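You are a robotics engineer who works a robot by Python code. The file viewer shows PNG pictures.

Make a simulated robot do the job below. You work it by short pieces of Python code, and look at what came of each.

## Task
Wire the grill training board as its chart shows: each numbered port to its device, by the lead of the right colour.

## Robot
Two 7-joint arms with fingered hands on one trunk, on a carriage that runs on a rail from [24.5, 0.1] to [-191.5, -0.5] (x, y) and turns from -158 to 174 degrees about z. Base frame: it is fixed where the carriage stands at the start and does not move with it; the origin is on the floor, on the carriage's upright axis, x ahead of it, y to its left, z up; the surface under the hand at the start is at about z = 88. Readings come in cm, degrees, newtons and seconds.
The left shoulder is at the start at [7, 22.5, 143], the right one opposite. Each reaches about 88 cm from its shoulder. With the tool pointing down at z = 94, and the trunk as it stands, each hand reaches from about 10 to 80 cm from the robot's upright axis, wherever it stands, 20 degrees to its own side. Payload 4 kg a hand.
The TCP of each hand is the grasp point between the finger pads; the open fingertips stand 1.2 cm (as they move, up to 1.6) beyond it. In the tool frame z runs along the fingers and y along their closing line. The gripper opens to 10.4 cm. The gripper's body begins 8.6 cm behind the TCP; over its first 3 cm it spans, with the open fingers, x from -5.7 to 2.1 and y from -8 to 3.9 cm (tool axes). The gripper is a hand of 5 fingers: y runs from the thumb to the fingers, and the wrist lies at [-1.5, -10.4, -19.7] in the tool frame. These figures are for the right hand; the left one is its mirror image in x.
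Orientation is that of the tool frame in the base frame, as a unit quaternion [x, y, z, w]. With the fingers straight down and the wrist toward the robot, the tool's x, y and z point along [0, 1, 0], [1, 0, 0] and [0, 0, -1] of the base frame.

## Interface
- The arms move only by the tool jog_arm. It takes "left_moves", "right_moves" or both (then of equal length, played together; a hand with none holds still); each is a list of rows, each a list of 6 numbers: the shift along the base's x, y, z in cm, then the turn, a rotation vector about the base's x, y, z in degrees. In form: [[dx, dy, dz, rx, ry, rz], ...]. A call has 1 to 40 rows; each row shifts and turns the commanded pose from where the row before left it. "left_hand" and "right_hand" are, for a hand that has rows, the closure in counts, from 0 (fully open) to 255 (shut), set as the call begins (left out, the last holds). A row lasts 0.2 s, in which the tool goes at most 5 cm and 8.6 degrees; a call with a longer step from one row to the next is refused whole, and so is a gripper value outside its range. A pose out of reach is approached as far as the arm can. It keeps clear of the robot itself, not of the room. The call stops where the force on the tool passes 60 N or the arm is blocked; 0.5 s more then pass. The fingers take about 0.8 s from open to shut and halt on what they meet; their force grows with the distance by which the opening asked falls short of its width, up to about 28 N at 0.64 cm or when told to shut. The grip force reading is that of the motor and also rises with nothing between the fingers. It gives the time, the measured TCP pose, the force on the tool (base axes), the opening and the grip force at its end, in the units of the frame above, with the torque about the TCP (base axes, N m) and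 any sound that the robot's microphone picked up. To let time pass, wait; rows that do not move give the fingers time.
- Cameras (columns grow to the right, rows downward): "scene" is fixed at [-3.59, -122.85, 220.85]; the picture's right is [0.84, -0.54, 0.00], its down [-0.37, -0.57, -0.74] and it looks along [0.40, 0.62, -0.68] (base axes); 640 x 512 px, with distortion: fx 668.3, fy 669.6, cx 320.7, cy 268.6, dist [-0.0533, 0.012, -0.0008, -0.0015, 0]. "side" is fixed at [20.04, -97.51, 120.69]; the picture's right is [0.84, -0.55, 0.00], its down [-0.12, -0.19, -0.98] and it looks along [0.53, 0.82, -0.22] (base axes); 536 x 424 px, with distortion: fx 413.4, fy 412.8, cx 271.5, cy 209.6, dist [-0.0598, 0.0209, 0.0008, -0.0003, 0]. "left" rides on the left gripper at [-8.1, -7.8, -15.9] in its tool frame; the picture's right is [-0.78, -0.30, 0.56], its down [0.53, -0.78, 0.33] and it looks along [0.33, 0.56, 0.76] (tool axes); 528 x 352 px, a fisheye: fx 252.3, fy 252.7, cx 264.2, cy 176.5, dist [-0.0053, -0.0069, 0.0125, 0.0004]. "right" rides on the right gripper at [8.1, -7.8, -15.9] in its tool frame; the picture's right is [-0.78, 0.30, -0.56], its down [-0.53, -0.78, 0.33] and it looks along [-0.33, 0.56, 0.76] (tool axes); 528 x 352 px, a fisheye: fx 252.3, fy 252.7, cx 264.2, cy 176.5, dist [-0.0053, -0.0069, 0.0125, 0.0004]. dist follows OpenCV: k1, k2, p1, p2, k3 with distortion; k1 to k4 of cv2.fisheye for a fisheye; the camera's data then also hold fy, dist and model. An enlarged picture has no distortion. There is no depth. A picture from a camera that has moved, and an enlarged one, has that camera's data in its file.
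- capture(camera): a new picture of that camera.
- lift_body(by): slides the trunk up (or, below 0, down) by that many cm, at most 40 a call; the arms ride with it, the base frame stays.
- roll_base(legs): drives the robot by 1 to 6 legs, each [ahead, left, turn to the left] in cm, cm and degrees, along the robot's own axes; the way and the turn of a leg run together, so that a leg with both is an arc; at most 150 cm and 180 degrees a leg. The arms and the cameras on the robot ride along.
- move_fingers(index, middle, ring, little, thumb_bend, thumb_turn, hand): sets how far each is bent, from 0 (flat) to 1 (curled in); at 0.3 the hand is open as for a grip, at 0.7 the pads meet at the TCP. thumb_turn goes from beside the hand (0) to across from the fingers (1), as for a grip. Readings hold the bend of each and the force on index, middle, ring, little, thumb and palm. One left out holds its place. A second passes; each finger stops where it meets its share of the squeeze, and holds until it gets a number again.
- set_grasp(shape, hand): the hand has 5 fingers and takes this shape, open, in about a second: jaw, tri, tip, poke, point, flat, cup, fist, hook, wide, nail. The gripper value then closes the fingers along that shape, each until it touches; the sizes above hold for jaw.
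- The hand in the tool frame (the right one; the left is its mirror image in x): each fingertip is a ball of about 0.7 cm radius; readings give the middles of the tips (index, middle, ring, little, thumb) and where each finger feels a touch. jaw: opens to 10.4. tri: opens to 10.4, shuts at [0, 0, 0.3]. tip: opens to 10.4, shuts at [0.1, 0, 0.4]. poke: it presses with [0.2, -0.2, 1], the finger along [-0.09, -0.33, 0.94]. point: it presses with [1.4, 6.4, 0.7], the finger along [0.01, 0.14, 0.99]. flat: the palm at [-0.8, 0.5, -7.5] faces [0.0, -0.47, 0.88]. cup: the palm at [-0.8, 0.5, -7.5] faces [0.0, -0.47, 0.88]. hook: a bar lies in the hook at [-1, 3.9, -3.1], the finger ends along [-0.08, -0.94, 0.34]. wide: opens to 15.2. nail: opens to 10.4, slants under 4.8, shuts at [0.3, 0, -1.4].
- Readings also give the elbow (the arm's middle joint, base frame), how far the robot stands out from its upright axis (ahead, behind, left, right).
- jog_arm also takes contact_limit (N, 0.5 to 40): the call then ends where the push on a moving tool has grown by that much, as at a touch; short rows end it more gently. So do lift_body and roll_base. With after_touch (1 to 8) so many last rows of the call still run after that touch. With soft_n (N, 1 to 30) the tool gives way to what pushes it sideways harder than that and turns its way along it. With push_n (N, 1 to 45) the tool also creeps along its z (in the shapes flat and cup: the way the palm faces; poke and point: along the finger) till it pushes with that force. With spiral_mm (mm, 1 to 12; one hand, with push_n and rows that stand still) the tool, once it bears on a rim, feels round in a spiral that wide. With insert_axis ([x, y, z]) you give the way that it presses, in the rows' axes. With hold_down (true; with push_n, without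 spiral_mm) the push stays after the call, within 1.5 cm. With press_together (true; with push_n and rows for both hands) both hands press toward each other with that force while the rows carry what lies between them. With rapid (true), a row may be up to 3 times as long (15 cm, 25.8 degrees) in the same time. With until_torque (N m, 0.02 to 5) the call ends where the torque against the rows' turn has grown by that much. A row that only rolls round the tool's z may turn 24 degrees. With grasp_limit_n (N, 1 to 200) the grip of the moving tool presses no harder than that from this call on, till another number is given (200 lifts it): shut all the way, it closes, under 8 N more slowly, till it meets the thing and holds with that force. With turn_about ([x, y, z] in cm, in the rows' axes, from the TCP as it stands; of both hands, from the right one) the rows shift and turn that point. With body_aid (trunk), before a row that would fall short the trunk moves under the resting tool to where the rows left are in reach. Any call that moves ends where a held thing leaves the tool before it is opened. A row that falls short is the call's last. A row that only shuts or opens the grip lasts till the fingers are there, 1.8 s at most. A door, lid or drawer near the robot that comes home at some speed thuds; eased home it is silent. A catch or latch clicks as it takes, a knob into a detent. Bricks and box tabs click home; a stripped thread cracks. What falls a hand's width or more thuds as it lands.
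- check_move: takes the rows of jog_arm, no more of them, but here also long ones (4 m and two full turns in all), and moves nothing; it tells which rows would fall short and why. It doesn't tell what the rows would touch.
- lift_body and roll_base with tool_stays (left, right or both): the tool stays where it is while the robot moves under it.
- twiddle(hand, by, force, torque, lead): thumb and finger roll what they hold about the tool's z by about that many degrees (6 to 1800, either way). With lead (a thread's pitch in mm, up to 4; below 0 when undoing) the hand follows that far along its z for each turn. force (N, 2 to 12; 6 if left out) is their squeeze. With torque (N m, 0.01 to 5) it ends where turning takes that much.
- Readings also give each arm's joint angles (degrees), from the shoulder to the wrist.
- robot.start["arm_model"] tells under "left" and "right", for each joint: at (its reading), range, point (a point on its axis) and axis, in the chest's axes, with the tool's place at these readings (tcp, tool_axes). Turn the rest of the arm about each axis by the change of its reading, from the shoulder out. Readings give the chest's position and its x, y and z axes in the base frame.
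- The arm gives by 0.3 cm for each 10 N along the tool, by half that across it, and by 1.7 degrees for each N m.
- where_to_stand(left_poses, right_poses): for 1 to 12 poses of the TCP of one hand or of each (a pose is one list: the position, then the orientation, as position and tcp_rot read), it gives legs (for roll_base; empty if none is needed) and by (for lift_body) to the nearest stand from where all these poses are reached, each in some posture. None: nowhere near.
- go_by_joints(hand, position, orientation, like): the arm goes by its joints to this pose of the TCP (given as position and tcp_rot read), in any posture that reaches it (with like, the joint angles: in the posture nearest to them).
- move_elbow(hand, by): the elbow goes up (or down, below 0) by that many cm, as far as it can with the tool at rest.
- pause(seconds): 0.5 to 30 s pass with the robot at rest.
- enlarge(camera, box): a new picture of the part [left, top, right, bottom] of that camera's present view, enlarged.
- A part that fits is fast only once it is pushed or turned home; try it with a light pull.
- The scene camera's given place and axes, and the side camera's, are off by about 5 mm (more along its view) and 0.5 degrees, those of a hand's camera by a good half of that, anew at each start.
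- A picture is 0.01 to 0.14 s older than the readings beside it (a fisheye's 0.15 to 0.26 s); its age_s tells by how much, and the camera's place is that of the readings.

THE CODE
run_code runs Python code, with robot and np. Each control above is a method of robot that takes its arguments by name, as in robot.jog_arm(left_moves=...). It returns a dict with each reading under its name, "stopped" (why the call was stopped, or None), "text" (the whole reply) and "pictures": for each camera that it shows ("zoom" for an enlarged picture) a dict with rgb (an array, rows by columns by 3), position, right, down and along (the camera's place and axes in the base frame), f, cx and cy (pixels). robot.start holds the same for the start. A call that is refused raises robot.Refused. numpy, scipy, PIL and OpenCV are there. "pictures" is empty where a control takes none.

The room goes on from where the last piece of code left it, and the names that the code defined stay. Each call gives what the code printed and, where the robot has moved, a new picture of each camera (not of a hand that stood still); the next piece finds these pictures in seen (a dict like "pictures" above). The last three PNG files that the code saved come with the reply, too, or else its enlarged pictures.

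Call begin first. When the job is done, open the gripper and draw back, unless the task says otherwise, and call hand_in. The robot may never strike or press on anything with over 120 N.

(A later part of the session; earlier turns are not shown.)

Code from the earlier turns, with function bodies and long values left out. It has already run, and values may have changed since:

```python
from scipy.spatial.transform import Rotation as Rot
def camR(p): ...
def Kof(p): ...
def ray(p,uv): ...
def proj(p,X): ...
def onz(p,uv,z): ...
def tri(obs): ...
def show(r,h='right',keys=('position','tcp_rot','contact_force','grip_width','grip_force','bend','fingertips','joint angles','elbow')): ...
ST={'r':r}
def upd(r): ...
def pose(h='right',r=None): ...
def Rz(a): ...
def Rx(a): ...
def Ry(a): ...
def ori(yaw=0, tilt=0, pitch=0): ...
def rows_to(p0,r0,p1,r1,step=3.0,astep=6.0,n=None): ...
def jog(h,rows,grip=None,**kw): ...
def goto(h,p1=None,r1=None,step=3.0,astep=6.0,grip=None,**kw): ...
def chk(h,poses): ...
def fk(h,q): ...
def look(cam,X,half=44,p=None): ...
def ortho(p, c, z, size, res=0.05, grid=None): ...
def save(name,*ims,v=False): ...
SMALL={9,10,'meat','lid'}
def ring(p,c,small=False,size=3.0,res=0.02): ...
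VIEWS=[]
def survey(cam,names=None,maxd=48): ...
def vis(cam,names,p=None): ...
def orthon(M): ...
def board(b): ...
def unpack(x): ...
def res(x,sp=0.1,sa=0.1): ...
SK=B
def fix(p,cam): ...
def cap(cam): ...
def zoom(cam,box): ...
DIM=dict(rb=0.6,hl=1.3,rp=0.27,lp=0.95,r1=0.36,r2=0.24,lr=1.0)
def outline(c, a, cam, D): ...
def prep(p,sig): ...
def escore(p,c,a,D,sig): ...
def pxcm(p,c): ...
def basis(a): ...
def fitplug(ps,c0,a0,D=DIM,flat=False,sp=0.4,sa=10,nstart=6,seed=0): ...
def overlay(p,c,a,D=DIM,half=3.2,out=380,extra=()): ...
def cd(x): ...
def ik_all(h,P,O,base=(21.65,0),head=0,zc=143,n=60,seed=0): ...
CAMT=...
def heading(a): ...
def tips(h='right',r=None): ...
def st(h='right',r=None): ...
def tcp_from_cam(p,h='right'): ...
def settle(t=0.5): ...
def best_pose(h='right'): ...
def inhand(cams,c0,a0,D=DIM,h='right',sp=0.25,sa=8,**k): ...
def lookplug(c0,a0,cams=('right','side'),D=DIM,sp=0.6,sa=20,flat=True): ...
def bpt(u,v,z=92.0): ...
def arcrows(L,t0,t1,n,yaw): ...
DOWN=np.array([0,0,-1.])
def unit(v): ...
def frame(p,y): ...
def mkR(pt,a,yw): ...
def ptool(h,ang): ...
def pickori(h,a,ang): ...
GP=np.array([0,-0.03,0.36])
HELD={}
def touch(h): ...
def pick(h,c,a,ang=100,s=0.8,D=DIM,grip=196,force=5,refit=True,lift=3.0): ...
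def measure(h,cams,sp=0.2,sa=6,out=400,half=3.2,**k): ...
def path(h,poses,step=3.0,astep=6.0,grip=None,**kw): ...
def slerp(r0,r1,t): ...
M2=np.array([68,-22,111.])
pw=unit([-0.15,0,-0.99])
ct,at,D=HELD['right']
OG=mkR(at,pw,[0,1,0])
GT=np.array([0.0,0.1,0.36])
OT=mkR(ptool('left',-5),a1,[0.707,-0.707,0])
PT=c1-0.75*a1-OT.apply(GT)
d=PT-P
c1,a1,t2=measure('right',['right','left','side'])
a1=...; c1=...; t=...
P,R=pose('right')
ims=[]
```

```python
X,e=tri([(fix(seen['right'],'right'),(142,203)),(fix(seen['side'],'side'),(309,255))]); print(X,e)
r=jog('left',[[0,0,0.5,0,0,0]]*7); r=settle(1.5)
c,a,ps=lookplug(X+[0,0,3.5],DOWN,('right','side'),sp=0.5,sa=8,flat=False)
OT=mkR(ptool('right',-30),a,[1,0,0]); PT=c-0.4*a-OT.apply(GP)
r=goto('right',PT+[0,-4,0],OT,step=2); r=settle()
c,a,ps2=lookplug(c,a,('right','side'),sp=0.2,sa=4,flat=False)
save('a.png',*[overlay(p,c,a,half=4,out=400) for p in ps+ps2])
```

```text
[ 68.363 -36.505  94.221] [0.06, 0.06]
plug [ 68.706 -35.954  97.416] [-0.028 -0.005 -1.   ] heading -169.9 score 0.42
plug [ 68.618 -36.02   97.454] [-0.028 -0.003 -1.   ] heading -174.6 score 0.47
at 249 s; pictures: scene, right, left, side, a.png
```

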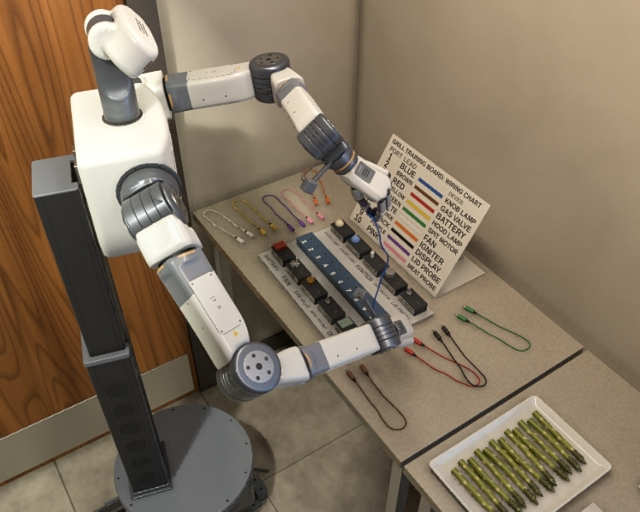

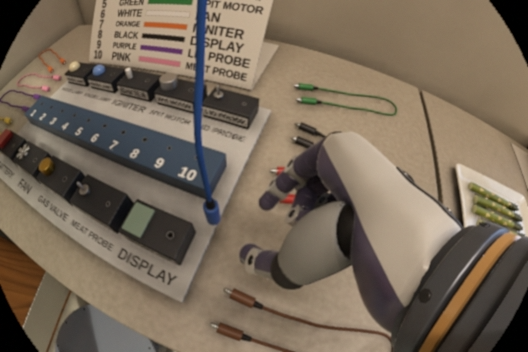

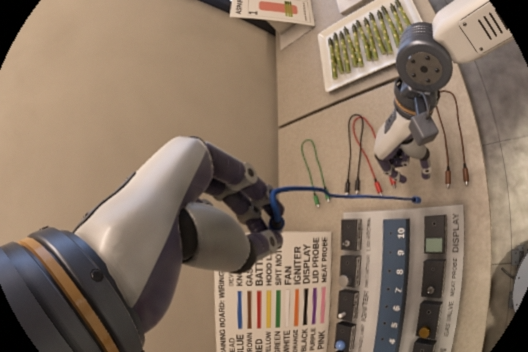

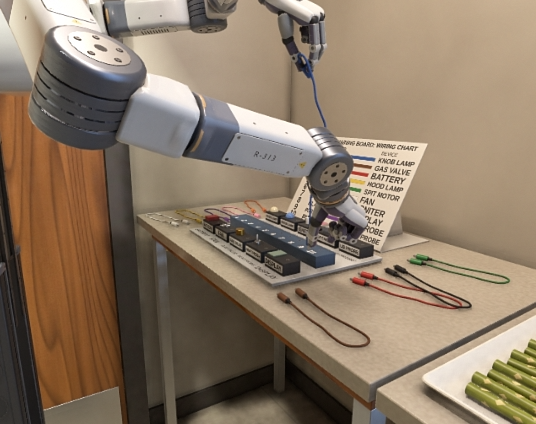

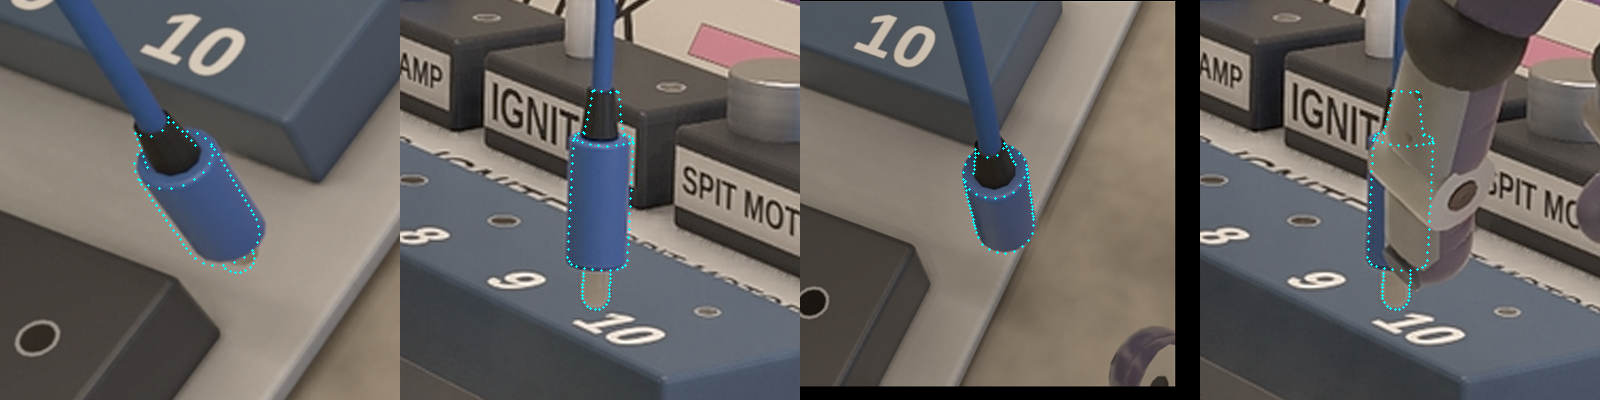

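```python
CAMRT={}
for h in('right','left'):
    Ms=[camR(fix(v['p'],h))@v['tcp'][1].as_matrix() for v in VIEWS if v['cam']==h]; CAMRT[h]=orthon(np.mean(Ms,0))
def toolpose(p):
    h=p['cam']; R=Rot.from_matrix(camR(p).T@CAMRT[h]); return p['position']-R.apply(CAMT[h]),R
PT=c-0.4*a-OT.apply(GP); P,R=best_pose(); d=PT-P
r=jog('right',[list(d/5)+[0,0,0]]*5); r=settle(0.8)
z=look('right',c,44); c2,a2,s=fitplug([z],c,a,sp=0.15,sa=3); v=unit(c2-z['position']); c2=c2+v*(c[2]-c2[2])/v[2]
P,R=toolpose(z); e=c2-0.4*a2-(P+R.apply(GP)); print(c2,a2,s,'err',e)
t=[overlay(z,c2,a2,out=400,extra=[P+R.apply(GP)])]
if np.linalg.norm(e)>0.05: r=jog('right',[list(e)+[0,0,0]])
r=jog('right',[[0]*6]*6,grip=255,grasp_limit_n=10); st(); print(touch('right'))
r=jog('left',[[0,0,-1.5,0,0,0]]*2); r=settle(); st()
HELD['right']=(GP+0.4*ptool('right',-30),ptool('right',-30),DIM)
c1,a1,t2=measure('right',['right','side']); save('a.png',*t,*t2)
```

```text
[ 68.612 -35.794  97.454] [-0.023  0.    -1.   ] 0.6301988125087922 err [ 0.063  0.099 -0.104]
right p [68.77, -36.13, 98.18] F [0.03, -0.13, 0.03] w 0.73 gf 10.1 ff [9.3, 0.0, 0.0, 0.0, 9.3, 0.0] tips [0.07 0.86 0.39] [-0.1  -1.26  0.29] q [ 24.  51. -44.  88.  82. -38.   4.]
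[[0.08, 0.42, 0.4], None, None, None, [0.07, -0.87, 0.26]]
right p [68.79, -36.13, 98.17] F [0.11, 0.39, 0.5] w 0.73 gf 10.0 ff [9.2, 0.0, 0.0, 0.0, 9.3, 0.0] tips [0.07 0.86 0.39] [-0.1  -1.26  0.29] q [ 24.  51. -44.  88.  82. -38.   4.]
plug [ 68.31  -36.003  97.474] [-0.062  0.023 -0.998] score 0.43 [np.float64(0.44), np.float64(0.42)] in tool [-0.191 -0.438  0.593] [-0.475 -0.035  0.879] angle -28.4
at 255 s; pictures: scene, right, left, side, a.png
```

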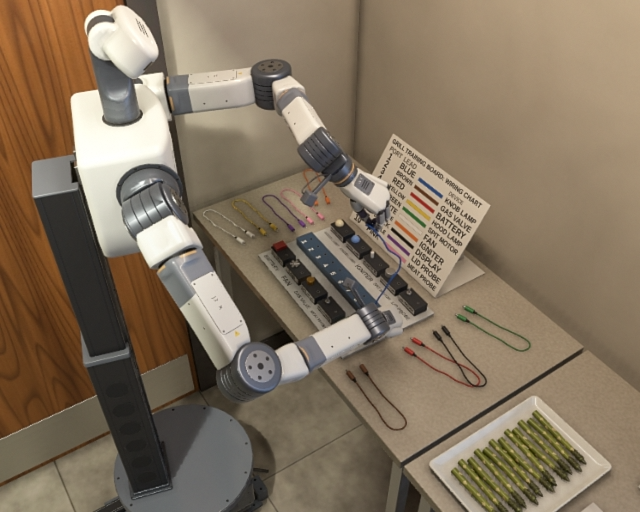

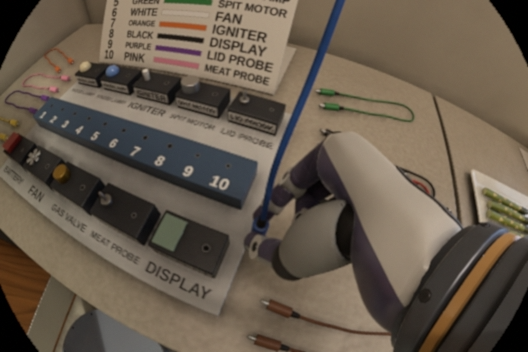

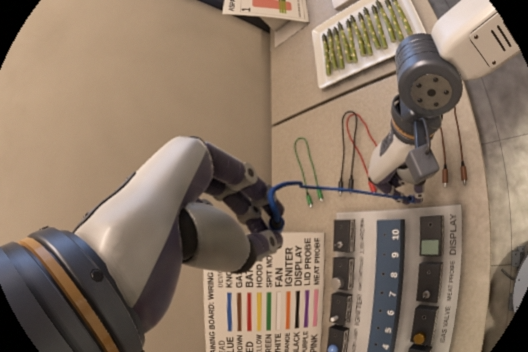

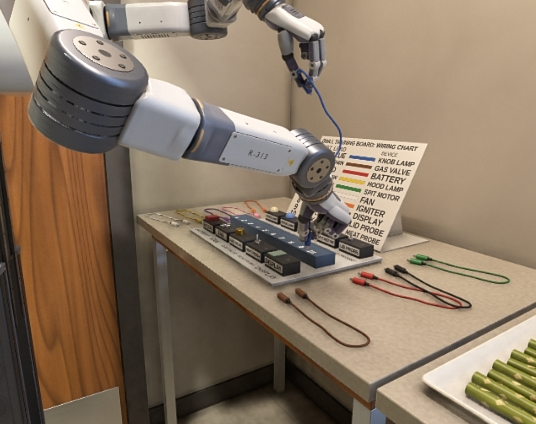

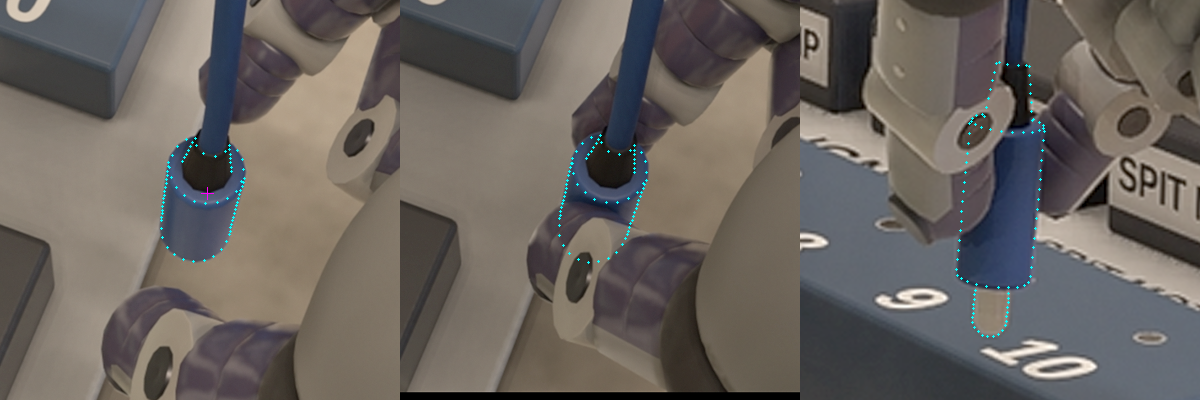

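```python
def both(pl,pr,step=3.0,astep=6.0,**kw):
    (pl0,rl0),(pr0,rr0)=pose('left'),pose('right')
    pl=(pl0,rl0) if pl is None else pl; pr=(pr0,rr0) if pr is None else pr
    n=max(len(rows_to(pl0,rl0,*pl,step,astep)),len(rows_to(pr0,rr0,*pr,step,astep)))
    L=rows_to(pl0,rl0,*pl,n=n); Rr=rows_to(pr0,rr0,*pr,n=n)
    for i in range(0,n,40):
        r=upd(robot.jog_arm(left_moves=L[i:i+40],right_moves=Rr[i:i+40],**kw))
        if r['stopped']: print('STOPPED:',r['stopped']); break
    for h,t in(('left',pl),('right',pr)):
        e=pose(h)[0]-t[0]
        if np.linalg.norm(e)>0.5: print(h,'residual',e)
    return r
def elb(): r=ST['r']; print('elbows L',r['left_elbow'],'R',r['right_elbow'],'out',r['stands out'],'qL',np.round(r['left_joint angles']))
def insori(h,yaw):
    ct,at,D=HELD[h]; return mkR(at,DOWN,Rz(yaw).apply([1,0,0]))
r=both(([70,-22,124],ori(-50,5)),([70,-31,102],insori('right',0))); elb()
r=upd(robot.move_elbow(hand='left',by=-15)); elb()
r=both(([72,-4,120],ori(-35,-5)),([75,-23,102],insori('right',-25))); elb()
r=upd(robot.move_elbow(hand='left',by=-10)); elb()
st('left'); st()
```

```text
elbows L [70.19, 16.97, 141.3] R [28.68, -50.8, 123.34] out [57.9, 232.4, 33.7, 73.7] qL [ 85.  13. -85. 105.  53. -78.  57.]
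elbows L [64.6, 12.87, 126.56] R [28.28, -50.8, 123.26] out [57.9, 232.4, 29.9, 73.7] qL [ 58.   3. -56. 105.  31. -99.  34.]
elbows L [61.55, 32.89, 124.05] R [31.49, -40.94, 114.5] out [58.7, 232.4, 49.2, 73.7] qL [ 46.  36. -47. 128.  42. -91.  46.]
elbows L [54.72, 22.62, 114.73] R [31.49, -40.94, 114.5] out [58.7, 232.4, 36.5, 73.7] qL [  28.   14.  -23.  128.   26. -108.   22.]
left p [71.72, -3.75, 119.87] F [-1.1, -0.3, -0.1] w 0.0 gf 3.4 ff [3.6, 0.0, 0.0, 0.0, 4.6, 0.0] tips [-0.97  1.03  0.54] [ 0.12 -0.95  0.38] q [  28.   14.  -23.  128.   26. -108.   22.]
right p [75.06, -22.74, 101.96] F [0.7, 0.1, -1.1] w 0.69 gf 9.7 ff [9.6, 0.0, 0.0, 0.0, 9.6, 0.1] tips [0.05 0.92 0.35] [ 0.05 -1.31  0.29] q [ 18.  28. -38. 104.  16. -56.  64.]
at 262 s; pictures: scene, right, left, side
```

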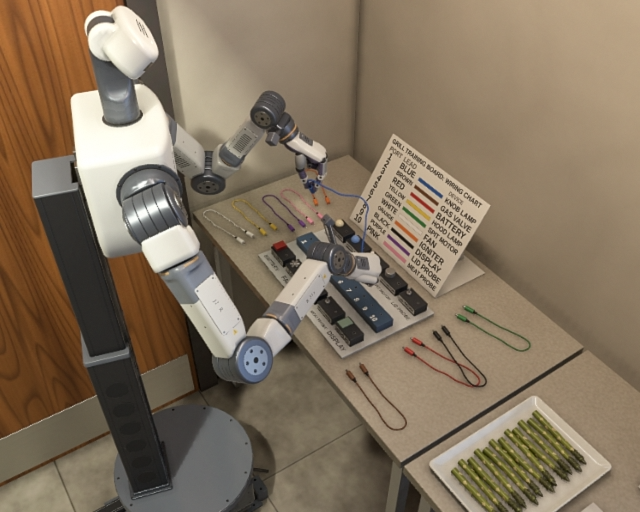

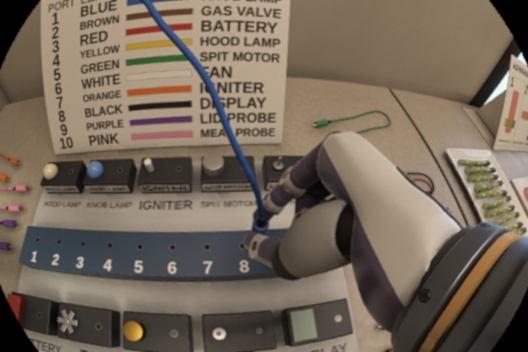

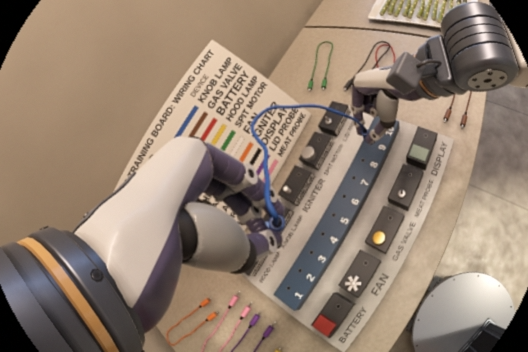

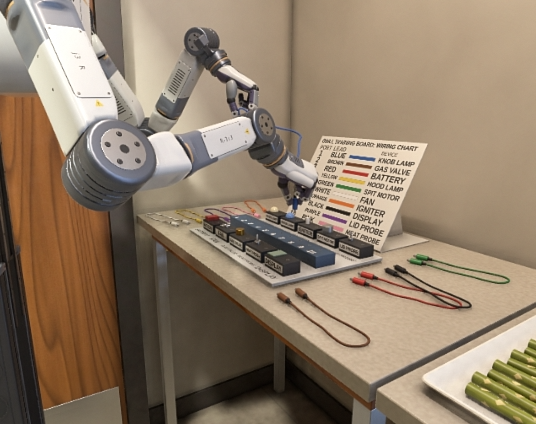

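```python
def tipof(c,a,D): return c+a*(D['hl']+D['lp'])
def above(h,n,yaw,gap):
    ct,at,D=HELD[h]; O=insori(h,yaw); return SK[n]+[0,0,gap]-O.apply(tipof(ct,at,D)),O
USED=set()
def anchored(cam,X,target,nring=2,tries=4):
    p=cap(cam); half=44 if cam in('left','right') else 45 if cam=='side' else 50
    z=look(cam,X,half,p); offs=[]
    cand=sorted([n for n in SK if n not in USED],key=lambda n:np.linalg.norm(SK[n]-SK[target]))
    if cam in('left','right'): cand=vis(cam,cand,p)
    for n in cand[:tries]:
        uv=proj(z,SK[n]); H,W=z['rgb'].shape[:2]; m=pxcm(z,SK[n])*0.9
        zz=z if (m<uv[0]<W-m and m<uv[1]<H-m) else look(cam,SK[n],half,p)
        Y,s,_=ring(zz,SK[n],n in SMALL,size=2.0)
        if s>(0.55 if cam!='side' else 0.4):
            v=unit(SK[n]-z['position']); d=SK[n]-Y; offs.append(d-v*(d@v))
        if len(offs)>=nring: break
    if offs:
        z=dict(z); z['position']=z['position']+np.mean(offs,0)
    z['anch']=np.round(offs,2).tolist(); return z
def aim(h,n,cams,sp=0.15,sa=3,out=380):
    ct,at,D=HELD[h]; P,R=best_pose(h); c0,a0=P+R.apply(ct),R.apply(at)
    ps=[anchored(cm,c0+1.0*a0,n,nring=2 if cm==h else 1) for cm in cams]
    c,a,s=fitplug(ps,c0,a0,D,sp=sp,sa=sa); HELD[h]=(R.inv().apply(c-P),R.inv().apply(a),D)
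    T=tipof(c,a,D); print('anch',[p['anch'] for p in ps]); print('tip-socket',T-SK[n],'axis',a,'scores',[round(float(escore(p,c,a,D,1.5)),2) for p in ps],'ct',HELD[h][0],'at',HELD[h][1])
    return c,a,T,[overlay(p,c+0*a,a,D,half=3.8,out=out,extra=[SK[n]]) for p in ps]
r=both(([76,8,115],ori(-20,-10)),([82,-12,101],insori('right',-45))); elb()
r=both(([80,15,111],ori(-10,-10)),above('right','knob',-55,3.5)); elb()
r=goto('right',*above('right','knob',-55,1.0),step=1); r=settle(); st()
c,a,T,t=aim('right','knob',['right','left','side']); save('a.png',*t)
```

```text
elbows L [48.3, 30.21, 112.92] R [39.14, -27.43, 112.29] out [62.1, 232.4, 42.3, 73.7] qL [ 13.  23.  -4. 127.  30. -96.  20.]
elbows L [46.13, 32.4, 113.04] R [47.26, -21.49, 117.4] out [66.3, 232.4, 43.9, 73.7] qL [  8.  25.   4. 120.  29. -88.  19.]
right p [88.49, -6.14, 96.09] F [-0.05, 0.18, 0.05] w 0.63 gf 10.1 ff [9.3, 0.0, 0.0, 0.1, 9.2, 0.0] tips [0.05 0.92 0.35] [ 0.05 -1.31  0.29] q [ 40. -10. -62.  52. -15. -65. 116.]
anch [[[-0.06, 0.18, 0.01], [0.02, 0.06, -0.09]], [[0.02, -0.06, 0.04]], [[-0.0, 0.0, -0.0]]]
tip-socket [-0.015 -0.284  1.028] axis [-0.025 -0.018 -1.   ] scores [0.41, 0.33, 0.47] ct [-0.178 -0.422  0.692] at [-0.495 -0.032  0.868]
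at 269 s; pictures: scene, right, left, side, a.png
```

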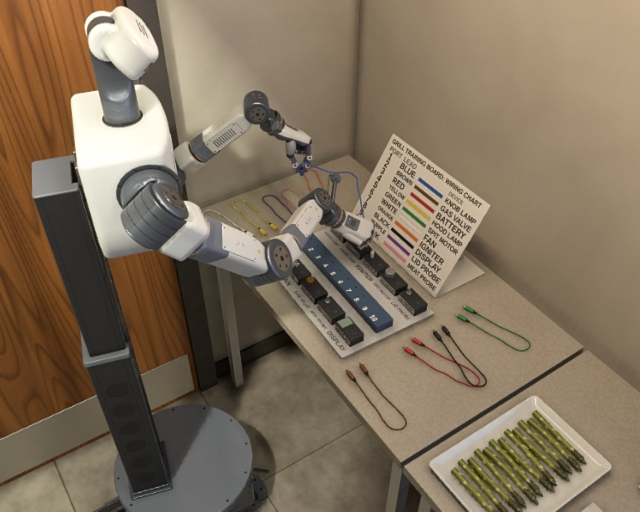

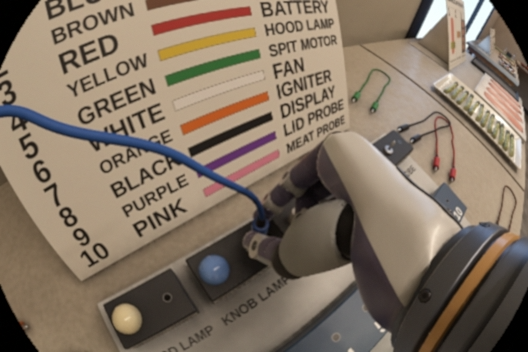

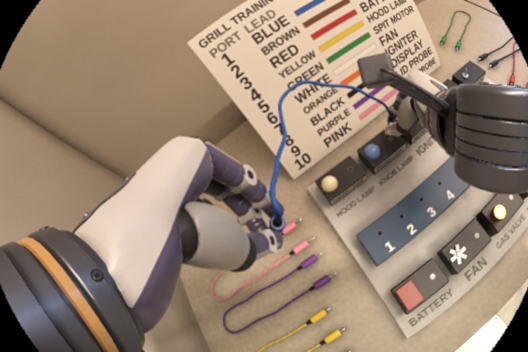

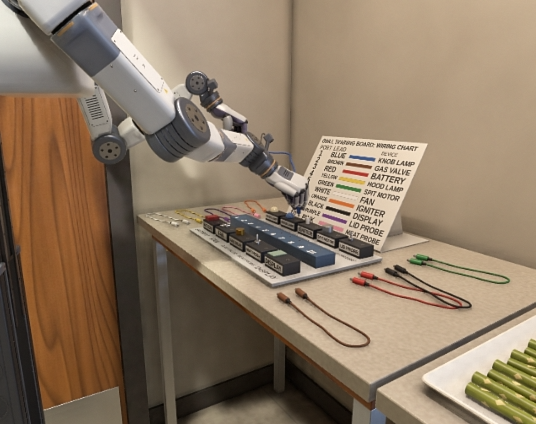

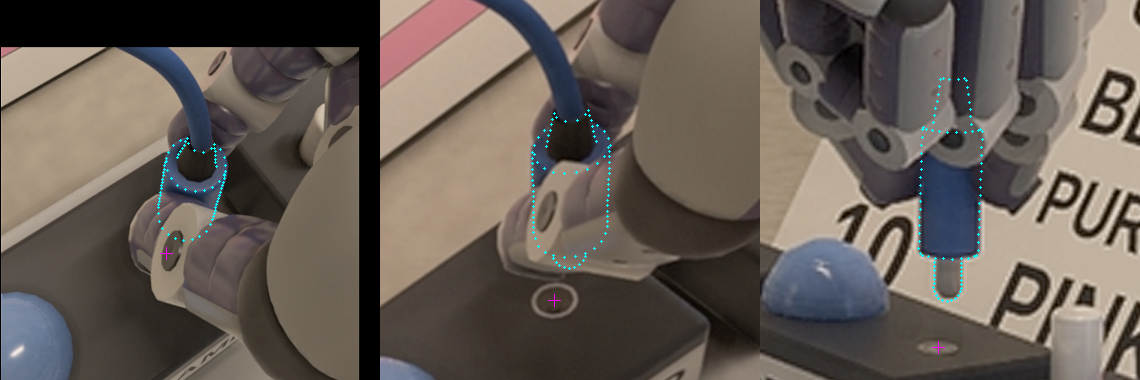

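```python
d=SK['knob']-T
r=jog('right',[[d[0],d[1],-0.8,0,0,0]]+[[0]*6]*2); st()
z0=pose()[0][2]
for i in range(9):
    r=jog('right',[[0,0,-0.15,0,0,0]]+[[0]*6]*3); F=r['right_mean force']; print(i,round(pose()[0][2]-z0,2),F,r['right_grip_force'],[l for l in r['text'].split('\n') if 'sound' in l or 'click' in l or 'heard' in l])
    if F[2]>7: break
c,a,T,t=aim('right','knob',['right','left','side']); save('a.png',*t)
```

```text
right p [88.44, -5.76, 95.09] F [0.0, 0.36, -0.37] w 0.63 gf 9.4 ff [9.4, 0.0, 0.0, 0.0, 9.4, 0.0] tips [0.05 0.92 0.35] [ 0.05 -1.31  0.29] q [ 41. -11. -64.  49. -14. -64. 118.]
0 -0.02 [0.01, -0.3, -0.11] 10.0 []
1 -0.17 [0.46, -0.33, 0.01] 10.2 []
2 -0.22 [0.13, -0.11, 0.31] 9.9 []
3 -0.32 [0.39, -0.18, 2.27] 9.9 []
4 -0.38 [0.16, 0.01, 3.19] 9.8 []
5 -0.48 [0.03, 0.08, 4.97] 10.7 []
6 -0.64 [0.15, -0.01, 5.16] 9.7 []
7 -0.66 [0.38, 0.35, 5.72] 10.5 []
8 -0.86 [0.35, 0.13, 7.7] 10.5 []
anch [[[-0.12, 0.05, -0.03], [-0.08, 0.11, -0.2]], [[-0.03, -0.0, -0.01]], [[-0.0, 0.0, -0.0]]]
tip-socket [-0.027 -0.034 -0.454] axis [-0.036 -0.036 -0.999] scores [0.33, 0.3, 0.32] ct [-0.187 -0.297  0.562] at [-0.516 -0.029  0.856]
at 278 s; pictures: scene, right, side, a.png
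```

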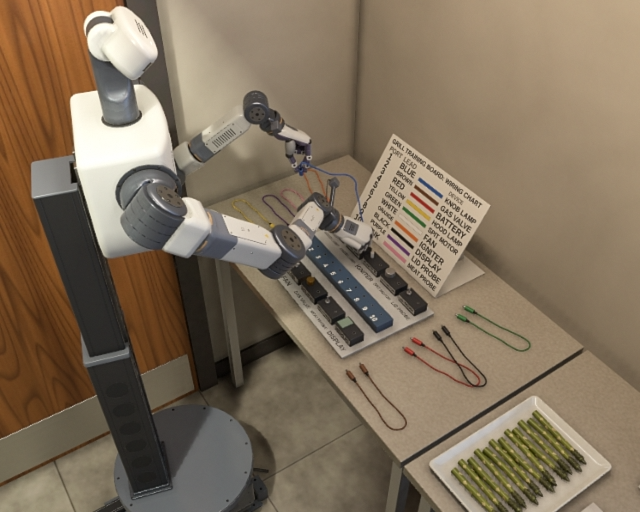

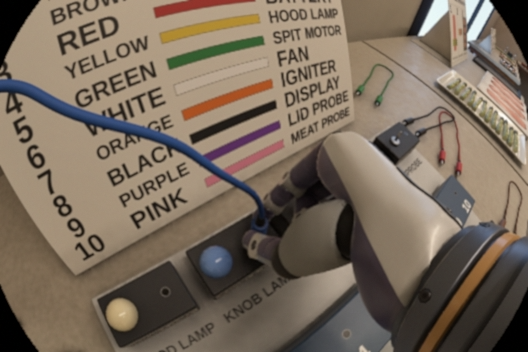

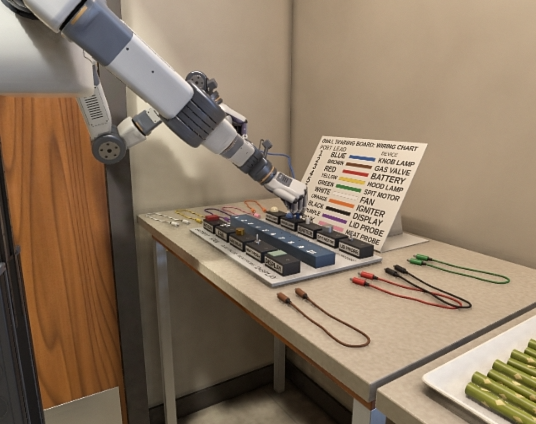

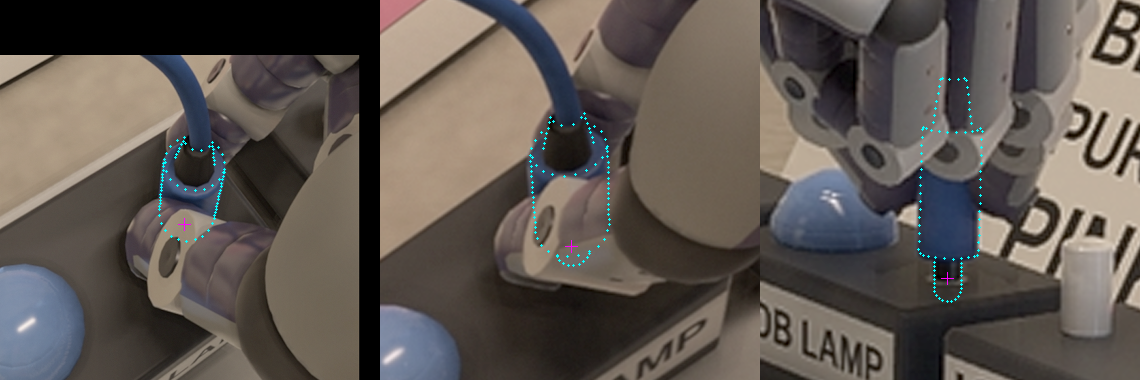

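```python
def extra(r): 
    base=('clock','left','right','trunk','robot','stands','chest')
    return [l for l in r['text'].split('\n') if not l.startswith(base)]
r=jog('right',[[0]*6]*2,grip=255,grasp_limit_n=16); st()
for i in range(10):
    r=jog('right',[[0,0,-0.15,0,0,0]]+[[0]*6]*2); F=r['right_mean force']; print(i,round(pose()[0][2]-z0,2),F,r['right_grip_force'],extra(r))
    if F[2]>17: break
st(); print(touch('right'))
c,a,T,t=aim('right','knob',['right','side']); save('a.png',*t)
```

```text
right p [88.52, -5.7, 94.18] F [0.38, 0.49, 7.2] w 0.74 gf 15.8 ff [16.0, 0.0, 0.0, 0.0, 16.2, 0.1] tips [0.13 0.9  0.39] [ 0.13 -1.18  0.21] q [ 48.  -9. -82.  47.  -1. -63. 129.]
0 -0.8 [1.06, 0.11, 8.25] 16.1 []
1 -0.99 [0.85, 0.18, 9.83] 16.1 []
2 -0.97 [0.34, 0.1, 11.24] 16.3 []
3 -1.24 [0.46, 0.65, 8.47] 16.0 ['heard: snap']
4 -1.34 [-0.51, 0.04, 9.93] 16.0 []
5 -1.35 [-0.9, -0.95, 11.24] 15.8 []
6 -1.37 [-1.26, -1.15, 13.52] 16.4 []
7 -1.46 [-1.64, -1.83, 16.42] 16.3 []
8 -1.5 [-1.94, -1.91, 18.5] 16.1 []
right p [88.34, -5.69, 93.59] F [-1.94, -1.91, 18.5] w 0.69 gf 16.1 ff [17.2, 0.0, 0.1, 0.0, 16.7, 0.1] tips [0.36 0.91 0.35] [ 0.18 -1.13  0.17] q [ 49. -10. -84.  44.  -0. -61. 130.]
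[[0.21, 0.55, 0.35], None, None, None, [0.14, -0.58, 0.22]]
anch [[[0.03, 0.13, 0.02], [0.05, 0.04, -0.06]], [[0.01, -0.01, -0.01]]]
tip-socket [-0.03  -0.013 -1.148] axis [-0.028 -0.002 -1.   ] scores [0.38, 0.26] ct [-0.041 -0.17   0.436] at [-0.499 -0.057  0.865]
at 285 s; pictures: scene, right, side, a.png
```

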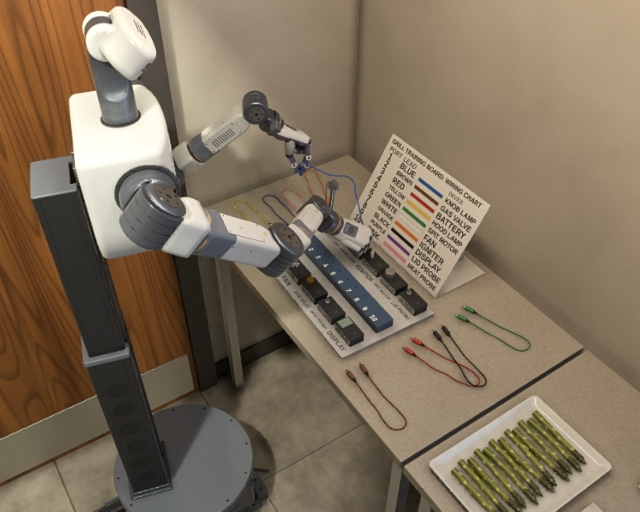

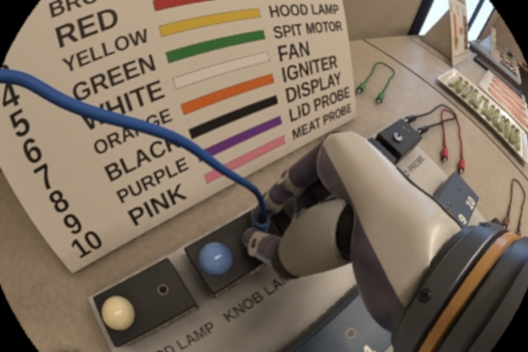

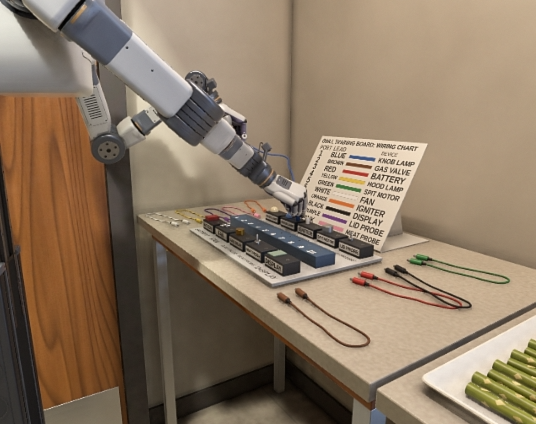

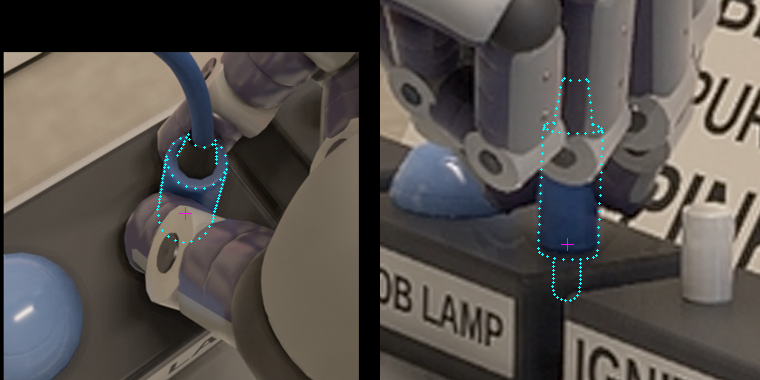

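```python
for dz in(0.4,0.25,0.15,0.15):
    r=jog('right',[[0,0,dz,0,0,0]]+[[0]*6]*2); print(r['right_mean force'],extra(r))
    if r['right_mean force'][2]<-2: break
r=jog('right',[[0,0,-0.15,0,0,0]]); r=jog('right',[[0]*6]*3,grip=200); st()
P,R=pose(); b=R.apply([-0.35,0,-1]); r=jog('right',[list(b*1.5)+[0,0,0]]*4); USED.add('knob'); HELD.pop('right')
r=goto('right',[76,-10,108],ori(0,70),grip=190); r=settle(); st(); elb()
c,a,t=measure('left',['left','right','side'],sp=0.2,sa=6)
save('a.png',*t,look('side',SK['knob']+[0,0,2],30)['rgb'])
```

```text
[-0.93, -1.18, 13.41] []
[-0.63, -0.64, 7.91] []
[-0.65, -0.6, 7.66] []
[0.14, -0.59, 4.39] []
right p [88.43, -5.81, 93.79] F [-0.04, 0.05, 0.09] w 2.58 gf 0.0 ff [0.0, 0.0, 0.1, 0.1, 0.0, 0.0] tips [0.01 1.9  0.4 ] [-0.02 -1.99  0.28] q [ 49.  -9. -83.  46.   0. -62. 130.]
right p [76.15, -10.04, 107.97] F [-0.26, 0.08, 0.19] w 2.81 gf 0.0 ff [0.0, 0.0, 0.1, 0.0, 0.1, 0.0] tips [0.04 2.   0.4 ] [ 0.01 -2.17  0.24] q [ 56.  36. -93.  86.  15.  12. 122.]
elbows L [46.01, 32.52, 112.92] R [43.05, -47.35, 126.89] out [59.5, 232.4, 43.9, 73.7] qL [  8.  25.   4. 120.  29. -88.  19.]
plug [ 79.986  14.682 110.106] [ 0.289  0.305 -0.907] score 0.51 [np.float64(0.57), np.float64(0.52), np.float64(0.45)] in tool [-0.209 -0.11   1.   ] [0.507 0.236 0.829] angle 31.4
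at 295 s; pictures: scene, right, side, a.png
```

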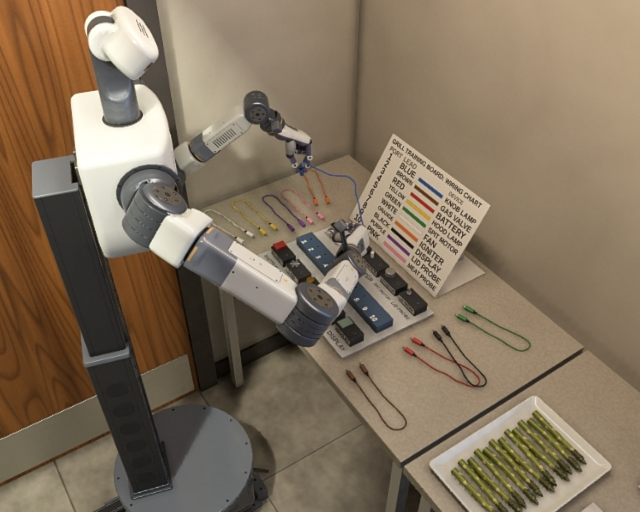

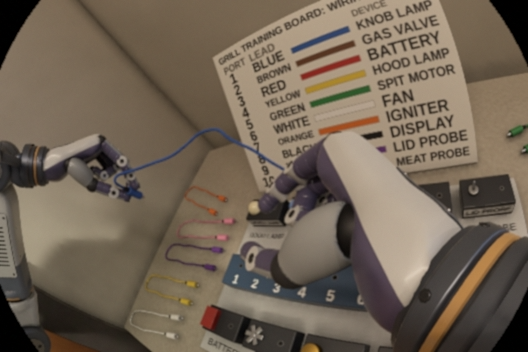

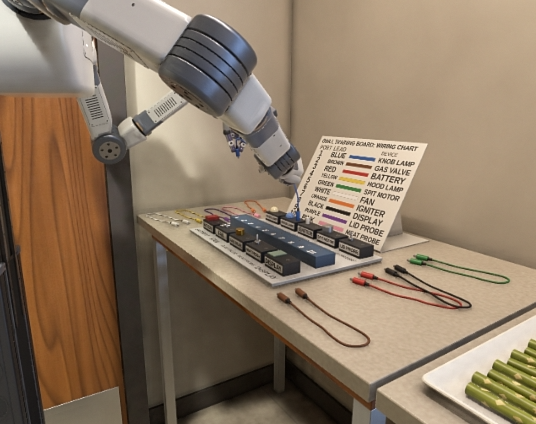

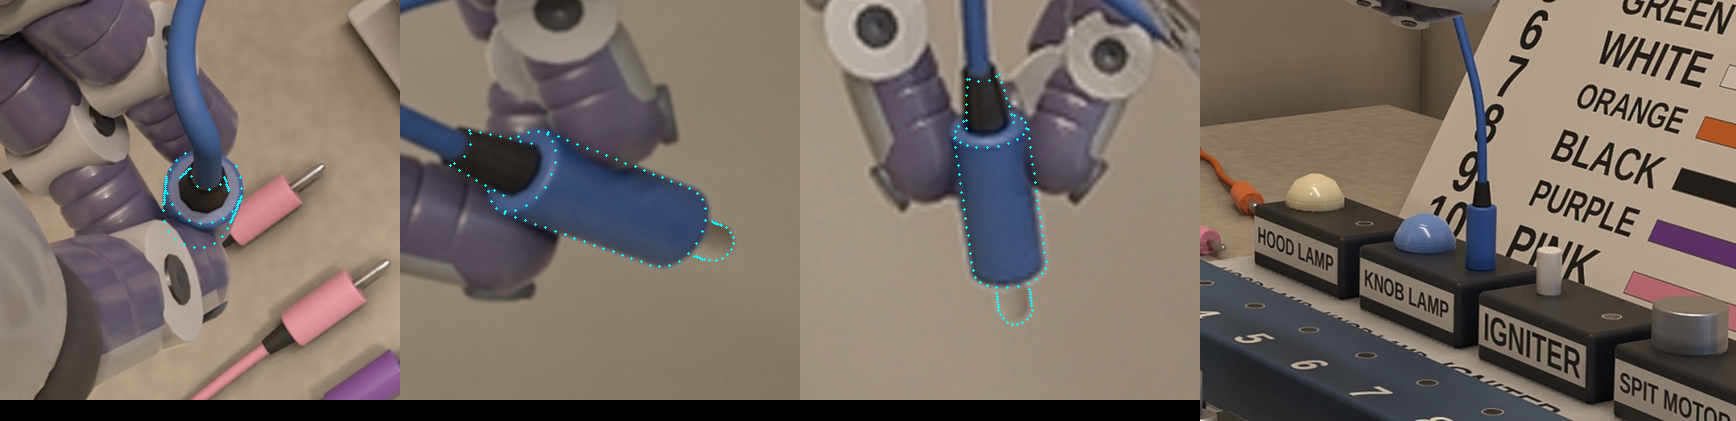

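```python
def place(h,c,O): return np.array(c,float)-O.apply(HELD[h][0]),O
def take_approach(T,c,a,ang,s,yw,back=4.0,grip=185):
    O=mkR(ptool(T,ang),a,yw); P=c+s*a-O.apply(GP); u=O.apply([0,0,1.]); u=unit(u-a*(u@a))
    return P,O,u
def center_on(T,c,a,s,D=DIM,cams=None,sp=0.2,sa=4):
    z=look(T,c,44); ps=[z]+[look(cm,c,44 if cm in('left','right') else 45) for cm in (cams or [])]
    c2,a2,sc=fitplug(ps,c,a,D,sp=sp,sa=sa)
    if len(ps)>1:
        c3,a3,sc=fitplug([z],c2,a2,D,sp=0.06,sa=1.5,nstart=2); v=unit(c3-z['position']); c2=c3+v*((c2-c3)@v)
    else:
        v=unit(c2-z['position']); c2=c2+v*((c-c2)@v)
    P,R=toolpose(z); e=c2+s*a2-(P+R.apply(GP)); print('center: plug',c2,a2,'score %.2f'%sc,'err',e)
    return c2,a2,e,[overlay(p,c2,a2,D,out=330,extra=[P+R.apply(GP)]) for p in ps]
r=goto('left',*place('left',[77,11,107],insori('left',0))); elb()
Pr,Or,u=take_approach('right',np.array([77,11,107.]),DOWN,-70,0.8,[1,0,0])
r=goto('right',Pr-4*u,Or,grip=185); r=settle(); elb()
c,a,t=measure('left',['left','right','side'],sp=0.15,sa=4)
Pr,Or,u=take_approach('right',c,a,-70,0.8,[1,0,0]); P,R=best_pose('right'); d=Pr-P
r=jog('right',[list(d/5)+[0,0,0]]*5,contact_limit=3); r=settle()
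c,a,e,t2=center_on('right',c,a,0.8,cams=['side']); save('a.png',*t,*t2)
```

```text
elbows L [43.11, 28.2, 110.55] R [43.05, -47.35, 126.89] out [59.5, 232.4, 39.3, 73.7] qL [  4.  16.  11. 115.  36. -90.  31.]
elbows L [43.34, 28.34, 110.66] R [46.87, -36.23, 120.29] out [56.3, 232.4, 39.2, 73.7] qL [  4.  16.  11. 115.  36. -90.  31.]
plug [ 77.04   10.971 106.905] [-0.001 -0.01  -1.   ] score 0.34 [np.float64(0.35), np.float64(0.53), np.float64(0.14)] in tool [-0.056 -0.161  1.1  ] [0.498 0.23  0.836] angle 30.8
center: plug [ 77.087  10.808 106.891] [ 0.01  -0.002 -1.   ] score 0.56 err [ 0.159 -0.246  0.072]
at 302 s; pictures: scene, right, left, side, a.png
```

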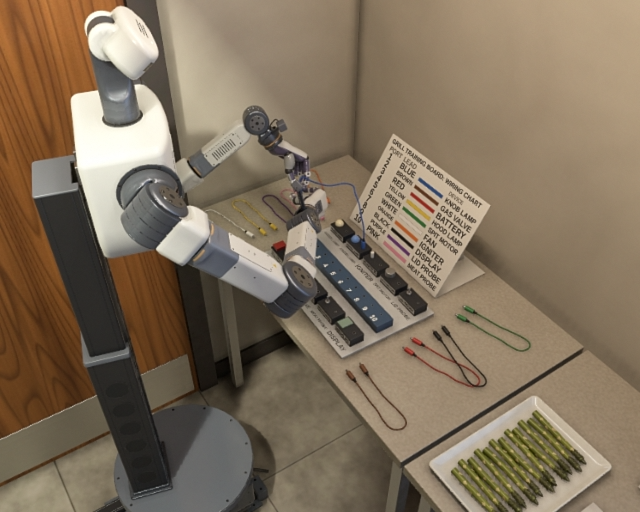

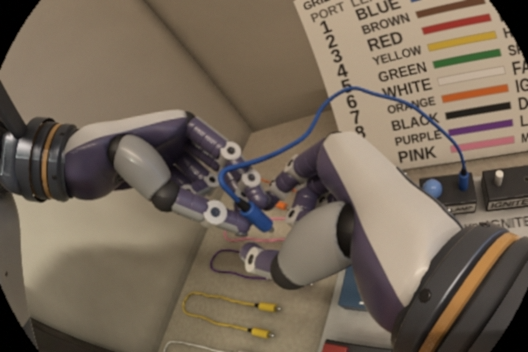

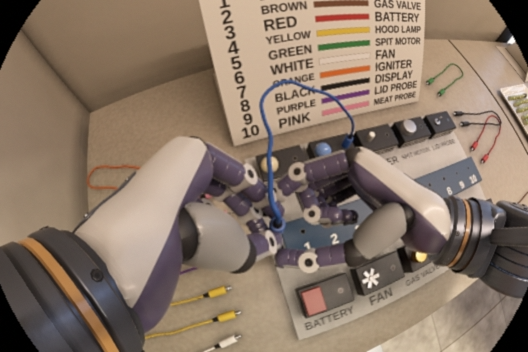

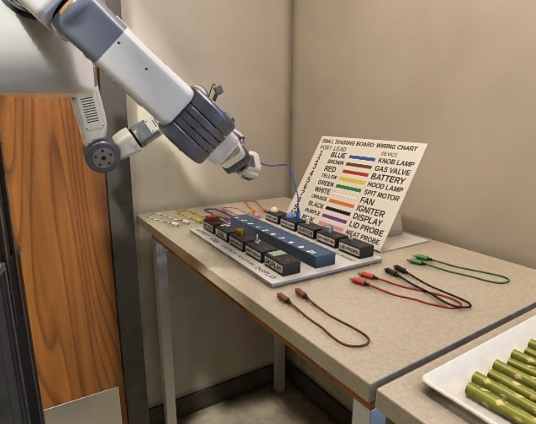

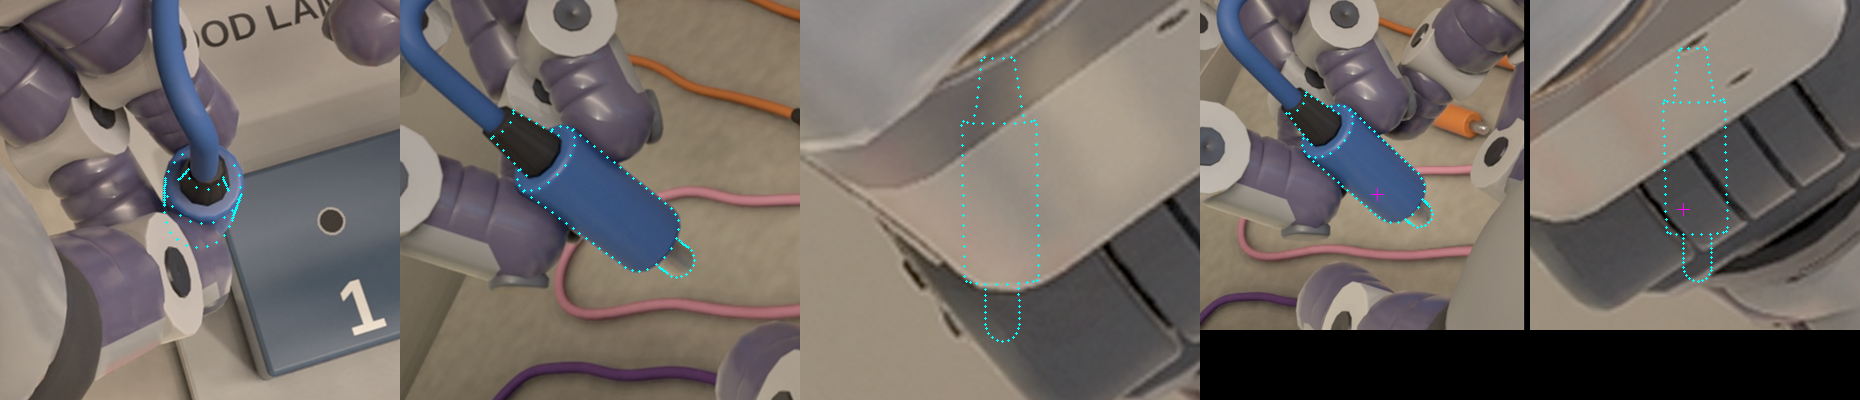

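```python
r=jog('right',[list(e)+[0,0,0]])
r=jog('right',[[0]*6]*6,grip=255,grasp_limit_n=8); st(); print(touch('right')); st('left')
tt=touch('right')
if tt is not None and tt[0] is not None and tt[4] is not None:
    r=jog('left',[[0]*6]*3,grip=185); HELD.pop('left')
    HELD['right']=(GP-0.8*ptool('right',-70),ptool('right',-70),DIM)
    r=jog('left',[[0,1.5,0.5,0,0,0]]*4); st()
    r=upd(robot.set_grasp(shape='tip',hand='left'))
    Pl,Ol,u=take_approach('left',c,a,-30,-0.65,[1,0,0])
    r=goto('left',Pl-4*u,Ol,grip=185); r=settle(); st('left'); st(); elb()
    c,a,t=measure('right',['right','left'],sp=0.15,sa=5); save('a.png',*t)
```

```text
right p [77.26, 10.55, 106.33] F [1.53, -0.19, 0.06] w 0.57 gf 8.1 ff [10.3, 0.0, 0.0, 0.0, 7.2, 0.0] tips [0.11 0.99 0.57] [ 0.06 -1.2   0.32] q [ 46.   9. -84.  76.  13.  -6. 113.]
[[0.3, 0.73, 0.17], None, None, None, [0.09, -0.6, 0.21]]
left p [77.26, 11.48, 107.9] F [-1.72, 0.18, 0.4] w 0.0 gf 6.1 ff [9.6, 0.1, 0.1, 0.0, 8.2, 0.1] tips [-0.85  0.94  0.47] [ 0.18 -1.03  0.46] q [  4.  16.  11. 115.  36. -90.  31.]
right p [77.2, 10.56, 106.37] F [0.0, -0.3, -0.4] w 0.56 gf 7.6 ff [8.7, 0.0, 0.0, 0.1, 8.5, 0.0] tips [0.15 0.84 0.4 ] [ 0.09 -1.32  0.29] q [ 46.   9. -84.  76.  13.  -6. 113.]
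left p [77.12, 15.21, 107.85] F [0.16, 0.06, -0.02] w 2.89 gf 0.0 ff [0.0, 0.0, 0.0, 0.1, 0.0, 0.1] tips [0.05 2.08 0.39] [-0.05 -2.21  0.22] q [ -5.  15.  17. 121.  37. -76.  20.]
right p [77.2, 10.57, 106.37] F [0.34, 0.26, 0.08] w 0.56 gf 7.7 ff [7.8, 0.0, 0.1, 0.1, 7.7, 0.0] tips [0.15 0.84 0.4 ] [ 0.09 -1.32  0.29] q [ 46.   9. -84.  76.  13.  -6. 113.]
elbows L [37.62, 29.32, 110.15] R [47.48, -32.83, 119.67] out [55.3, 232.4, 41.3, 73.7] qL [ -5.  15.  17. 121.  37. -76.  20.]
plug [ 76.825  10.938 107.083] [ 0.053 -0.015 -0.998] score 0.44 [np.float64(0.39), np.float64(0.47)] in tool [ 0.905 -0.265  0.111] [-0.942  0.057  0.33 ] angle -70.7
at 311 s; pictures: scene, right, left, side, a.png
```

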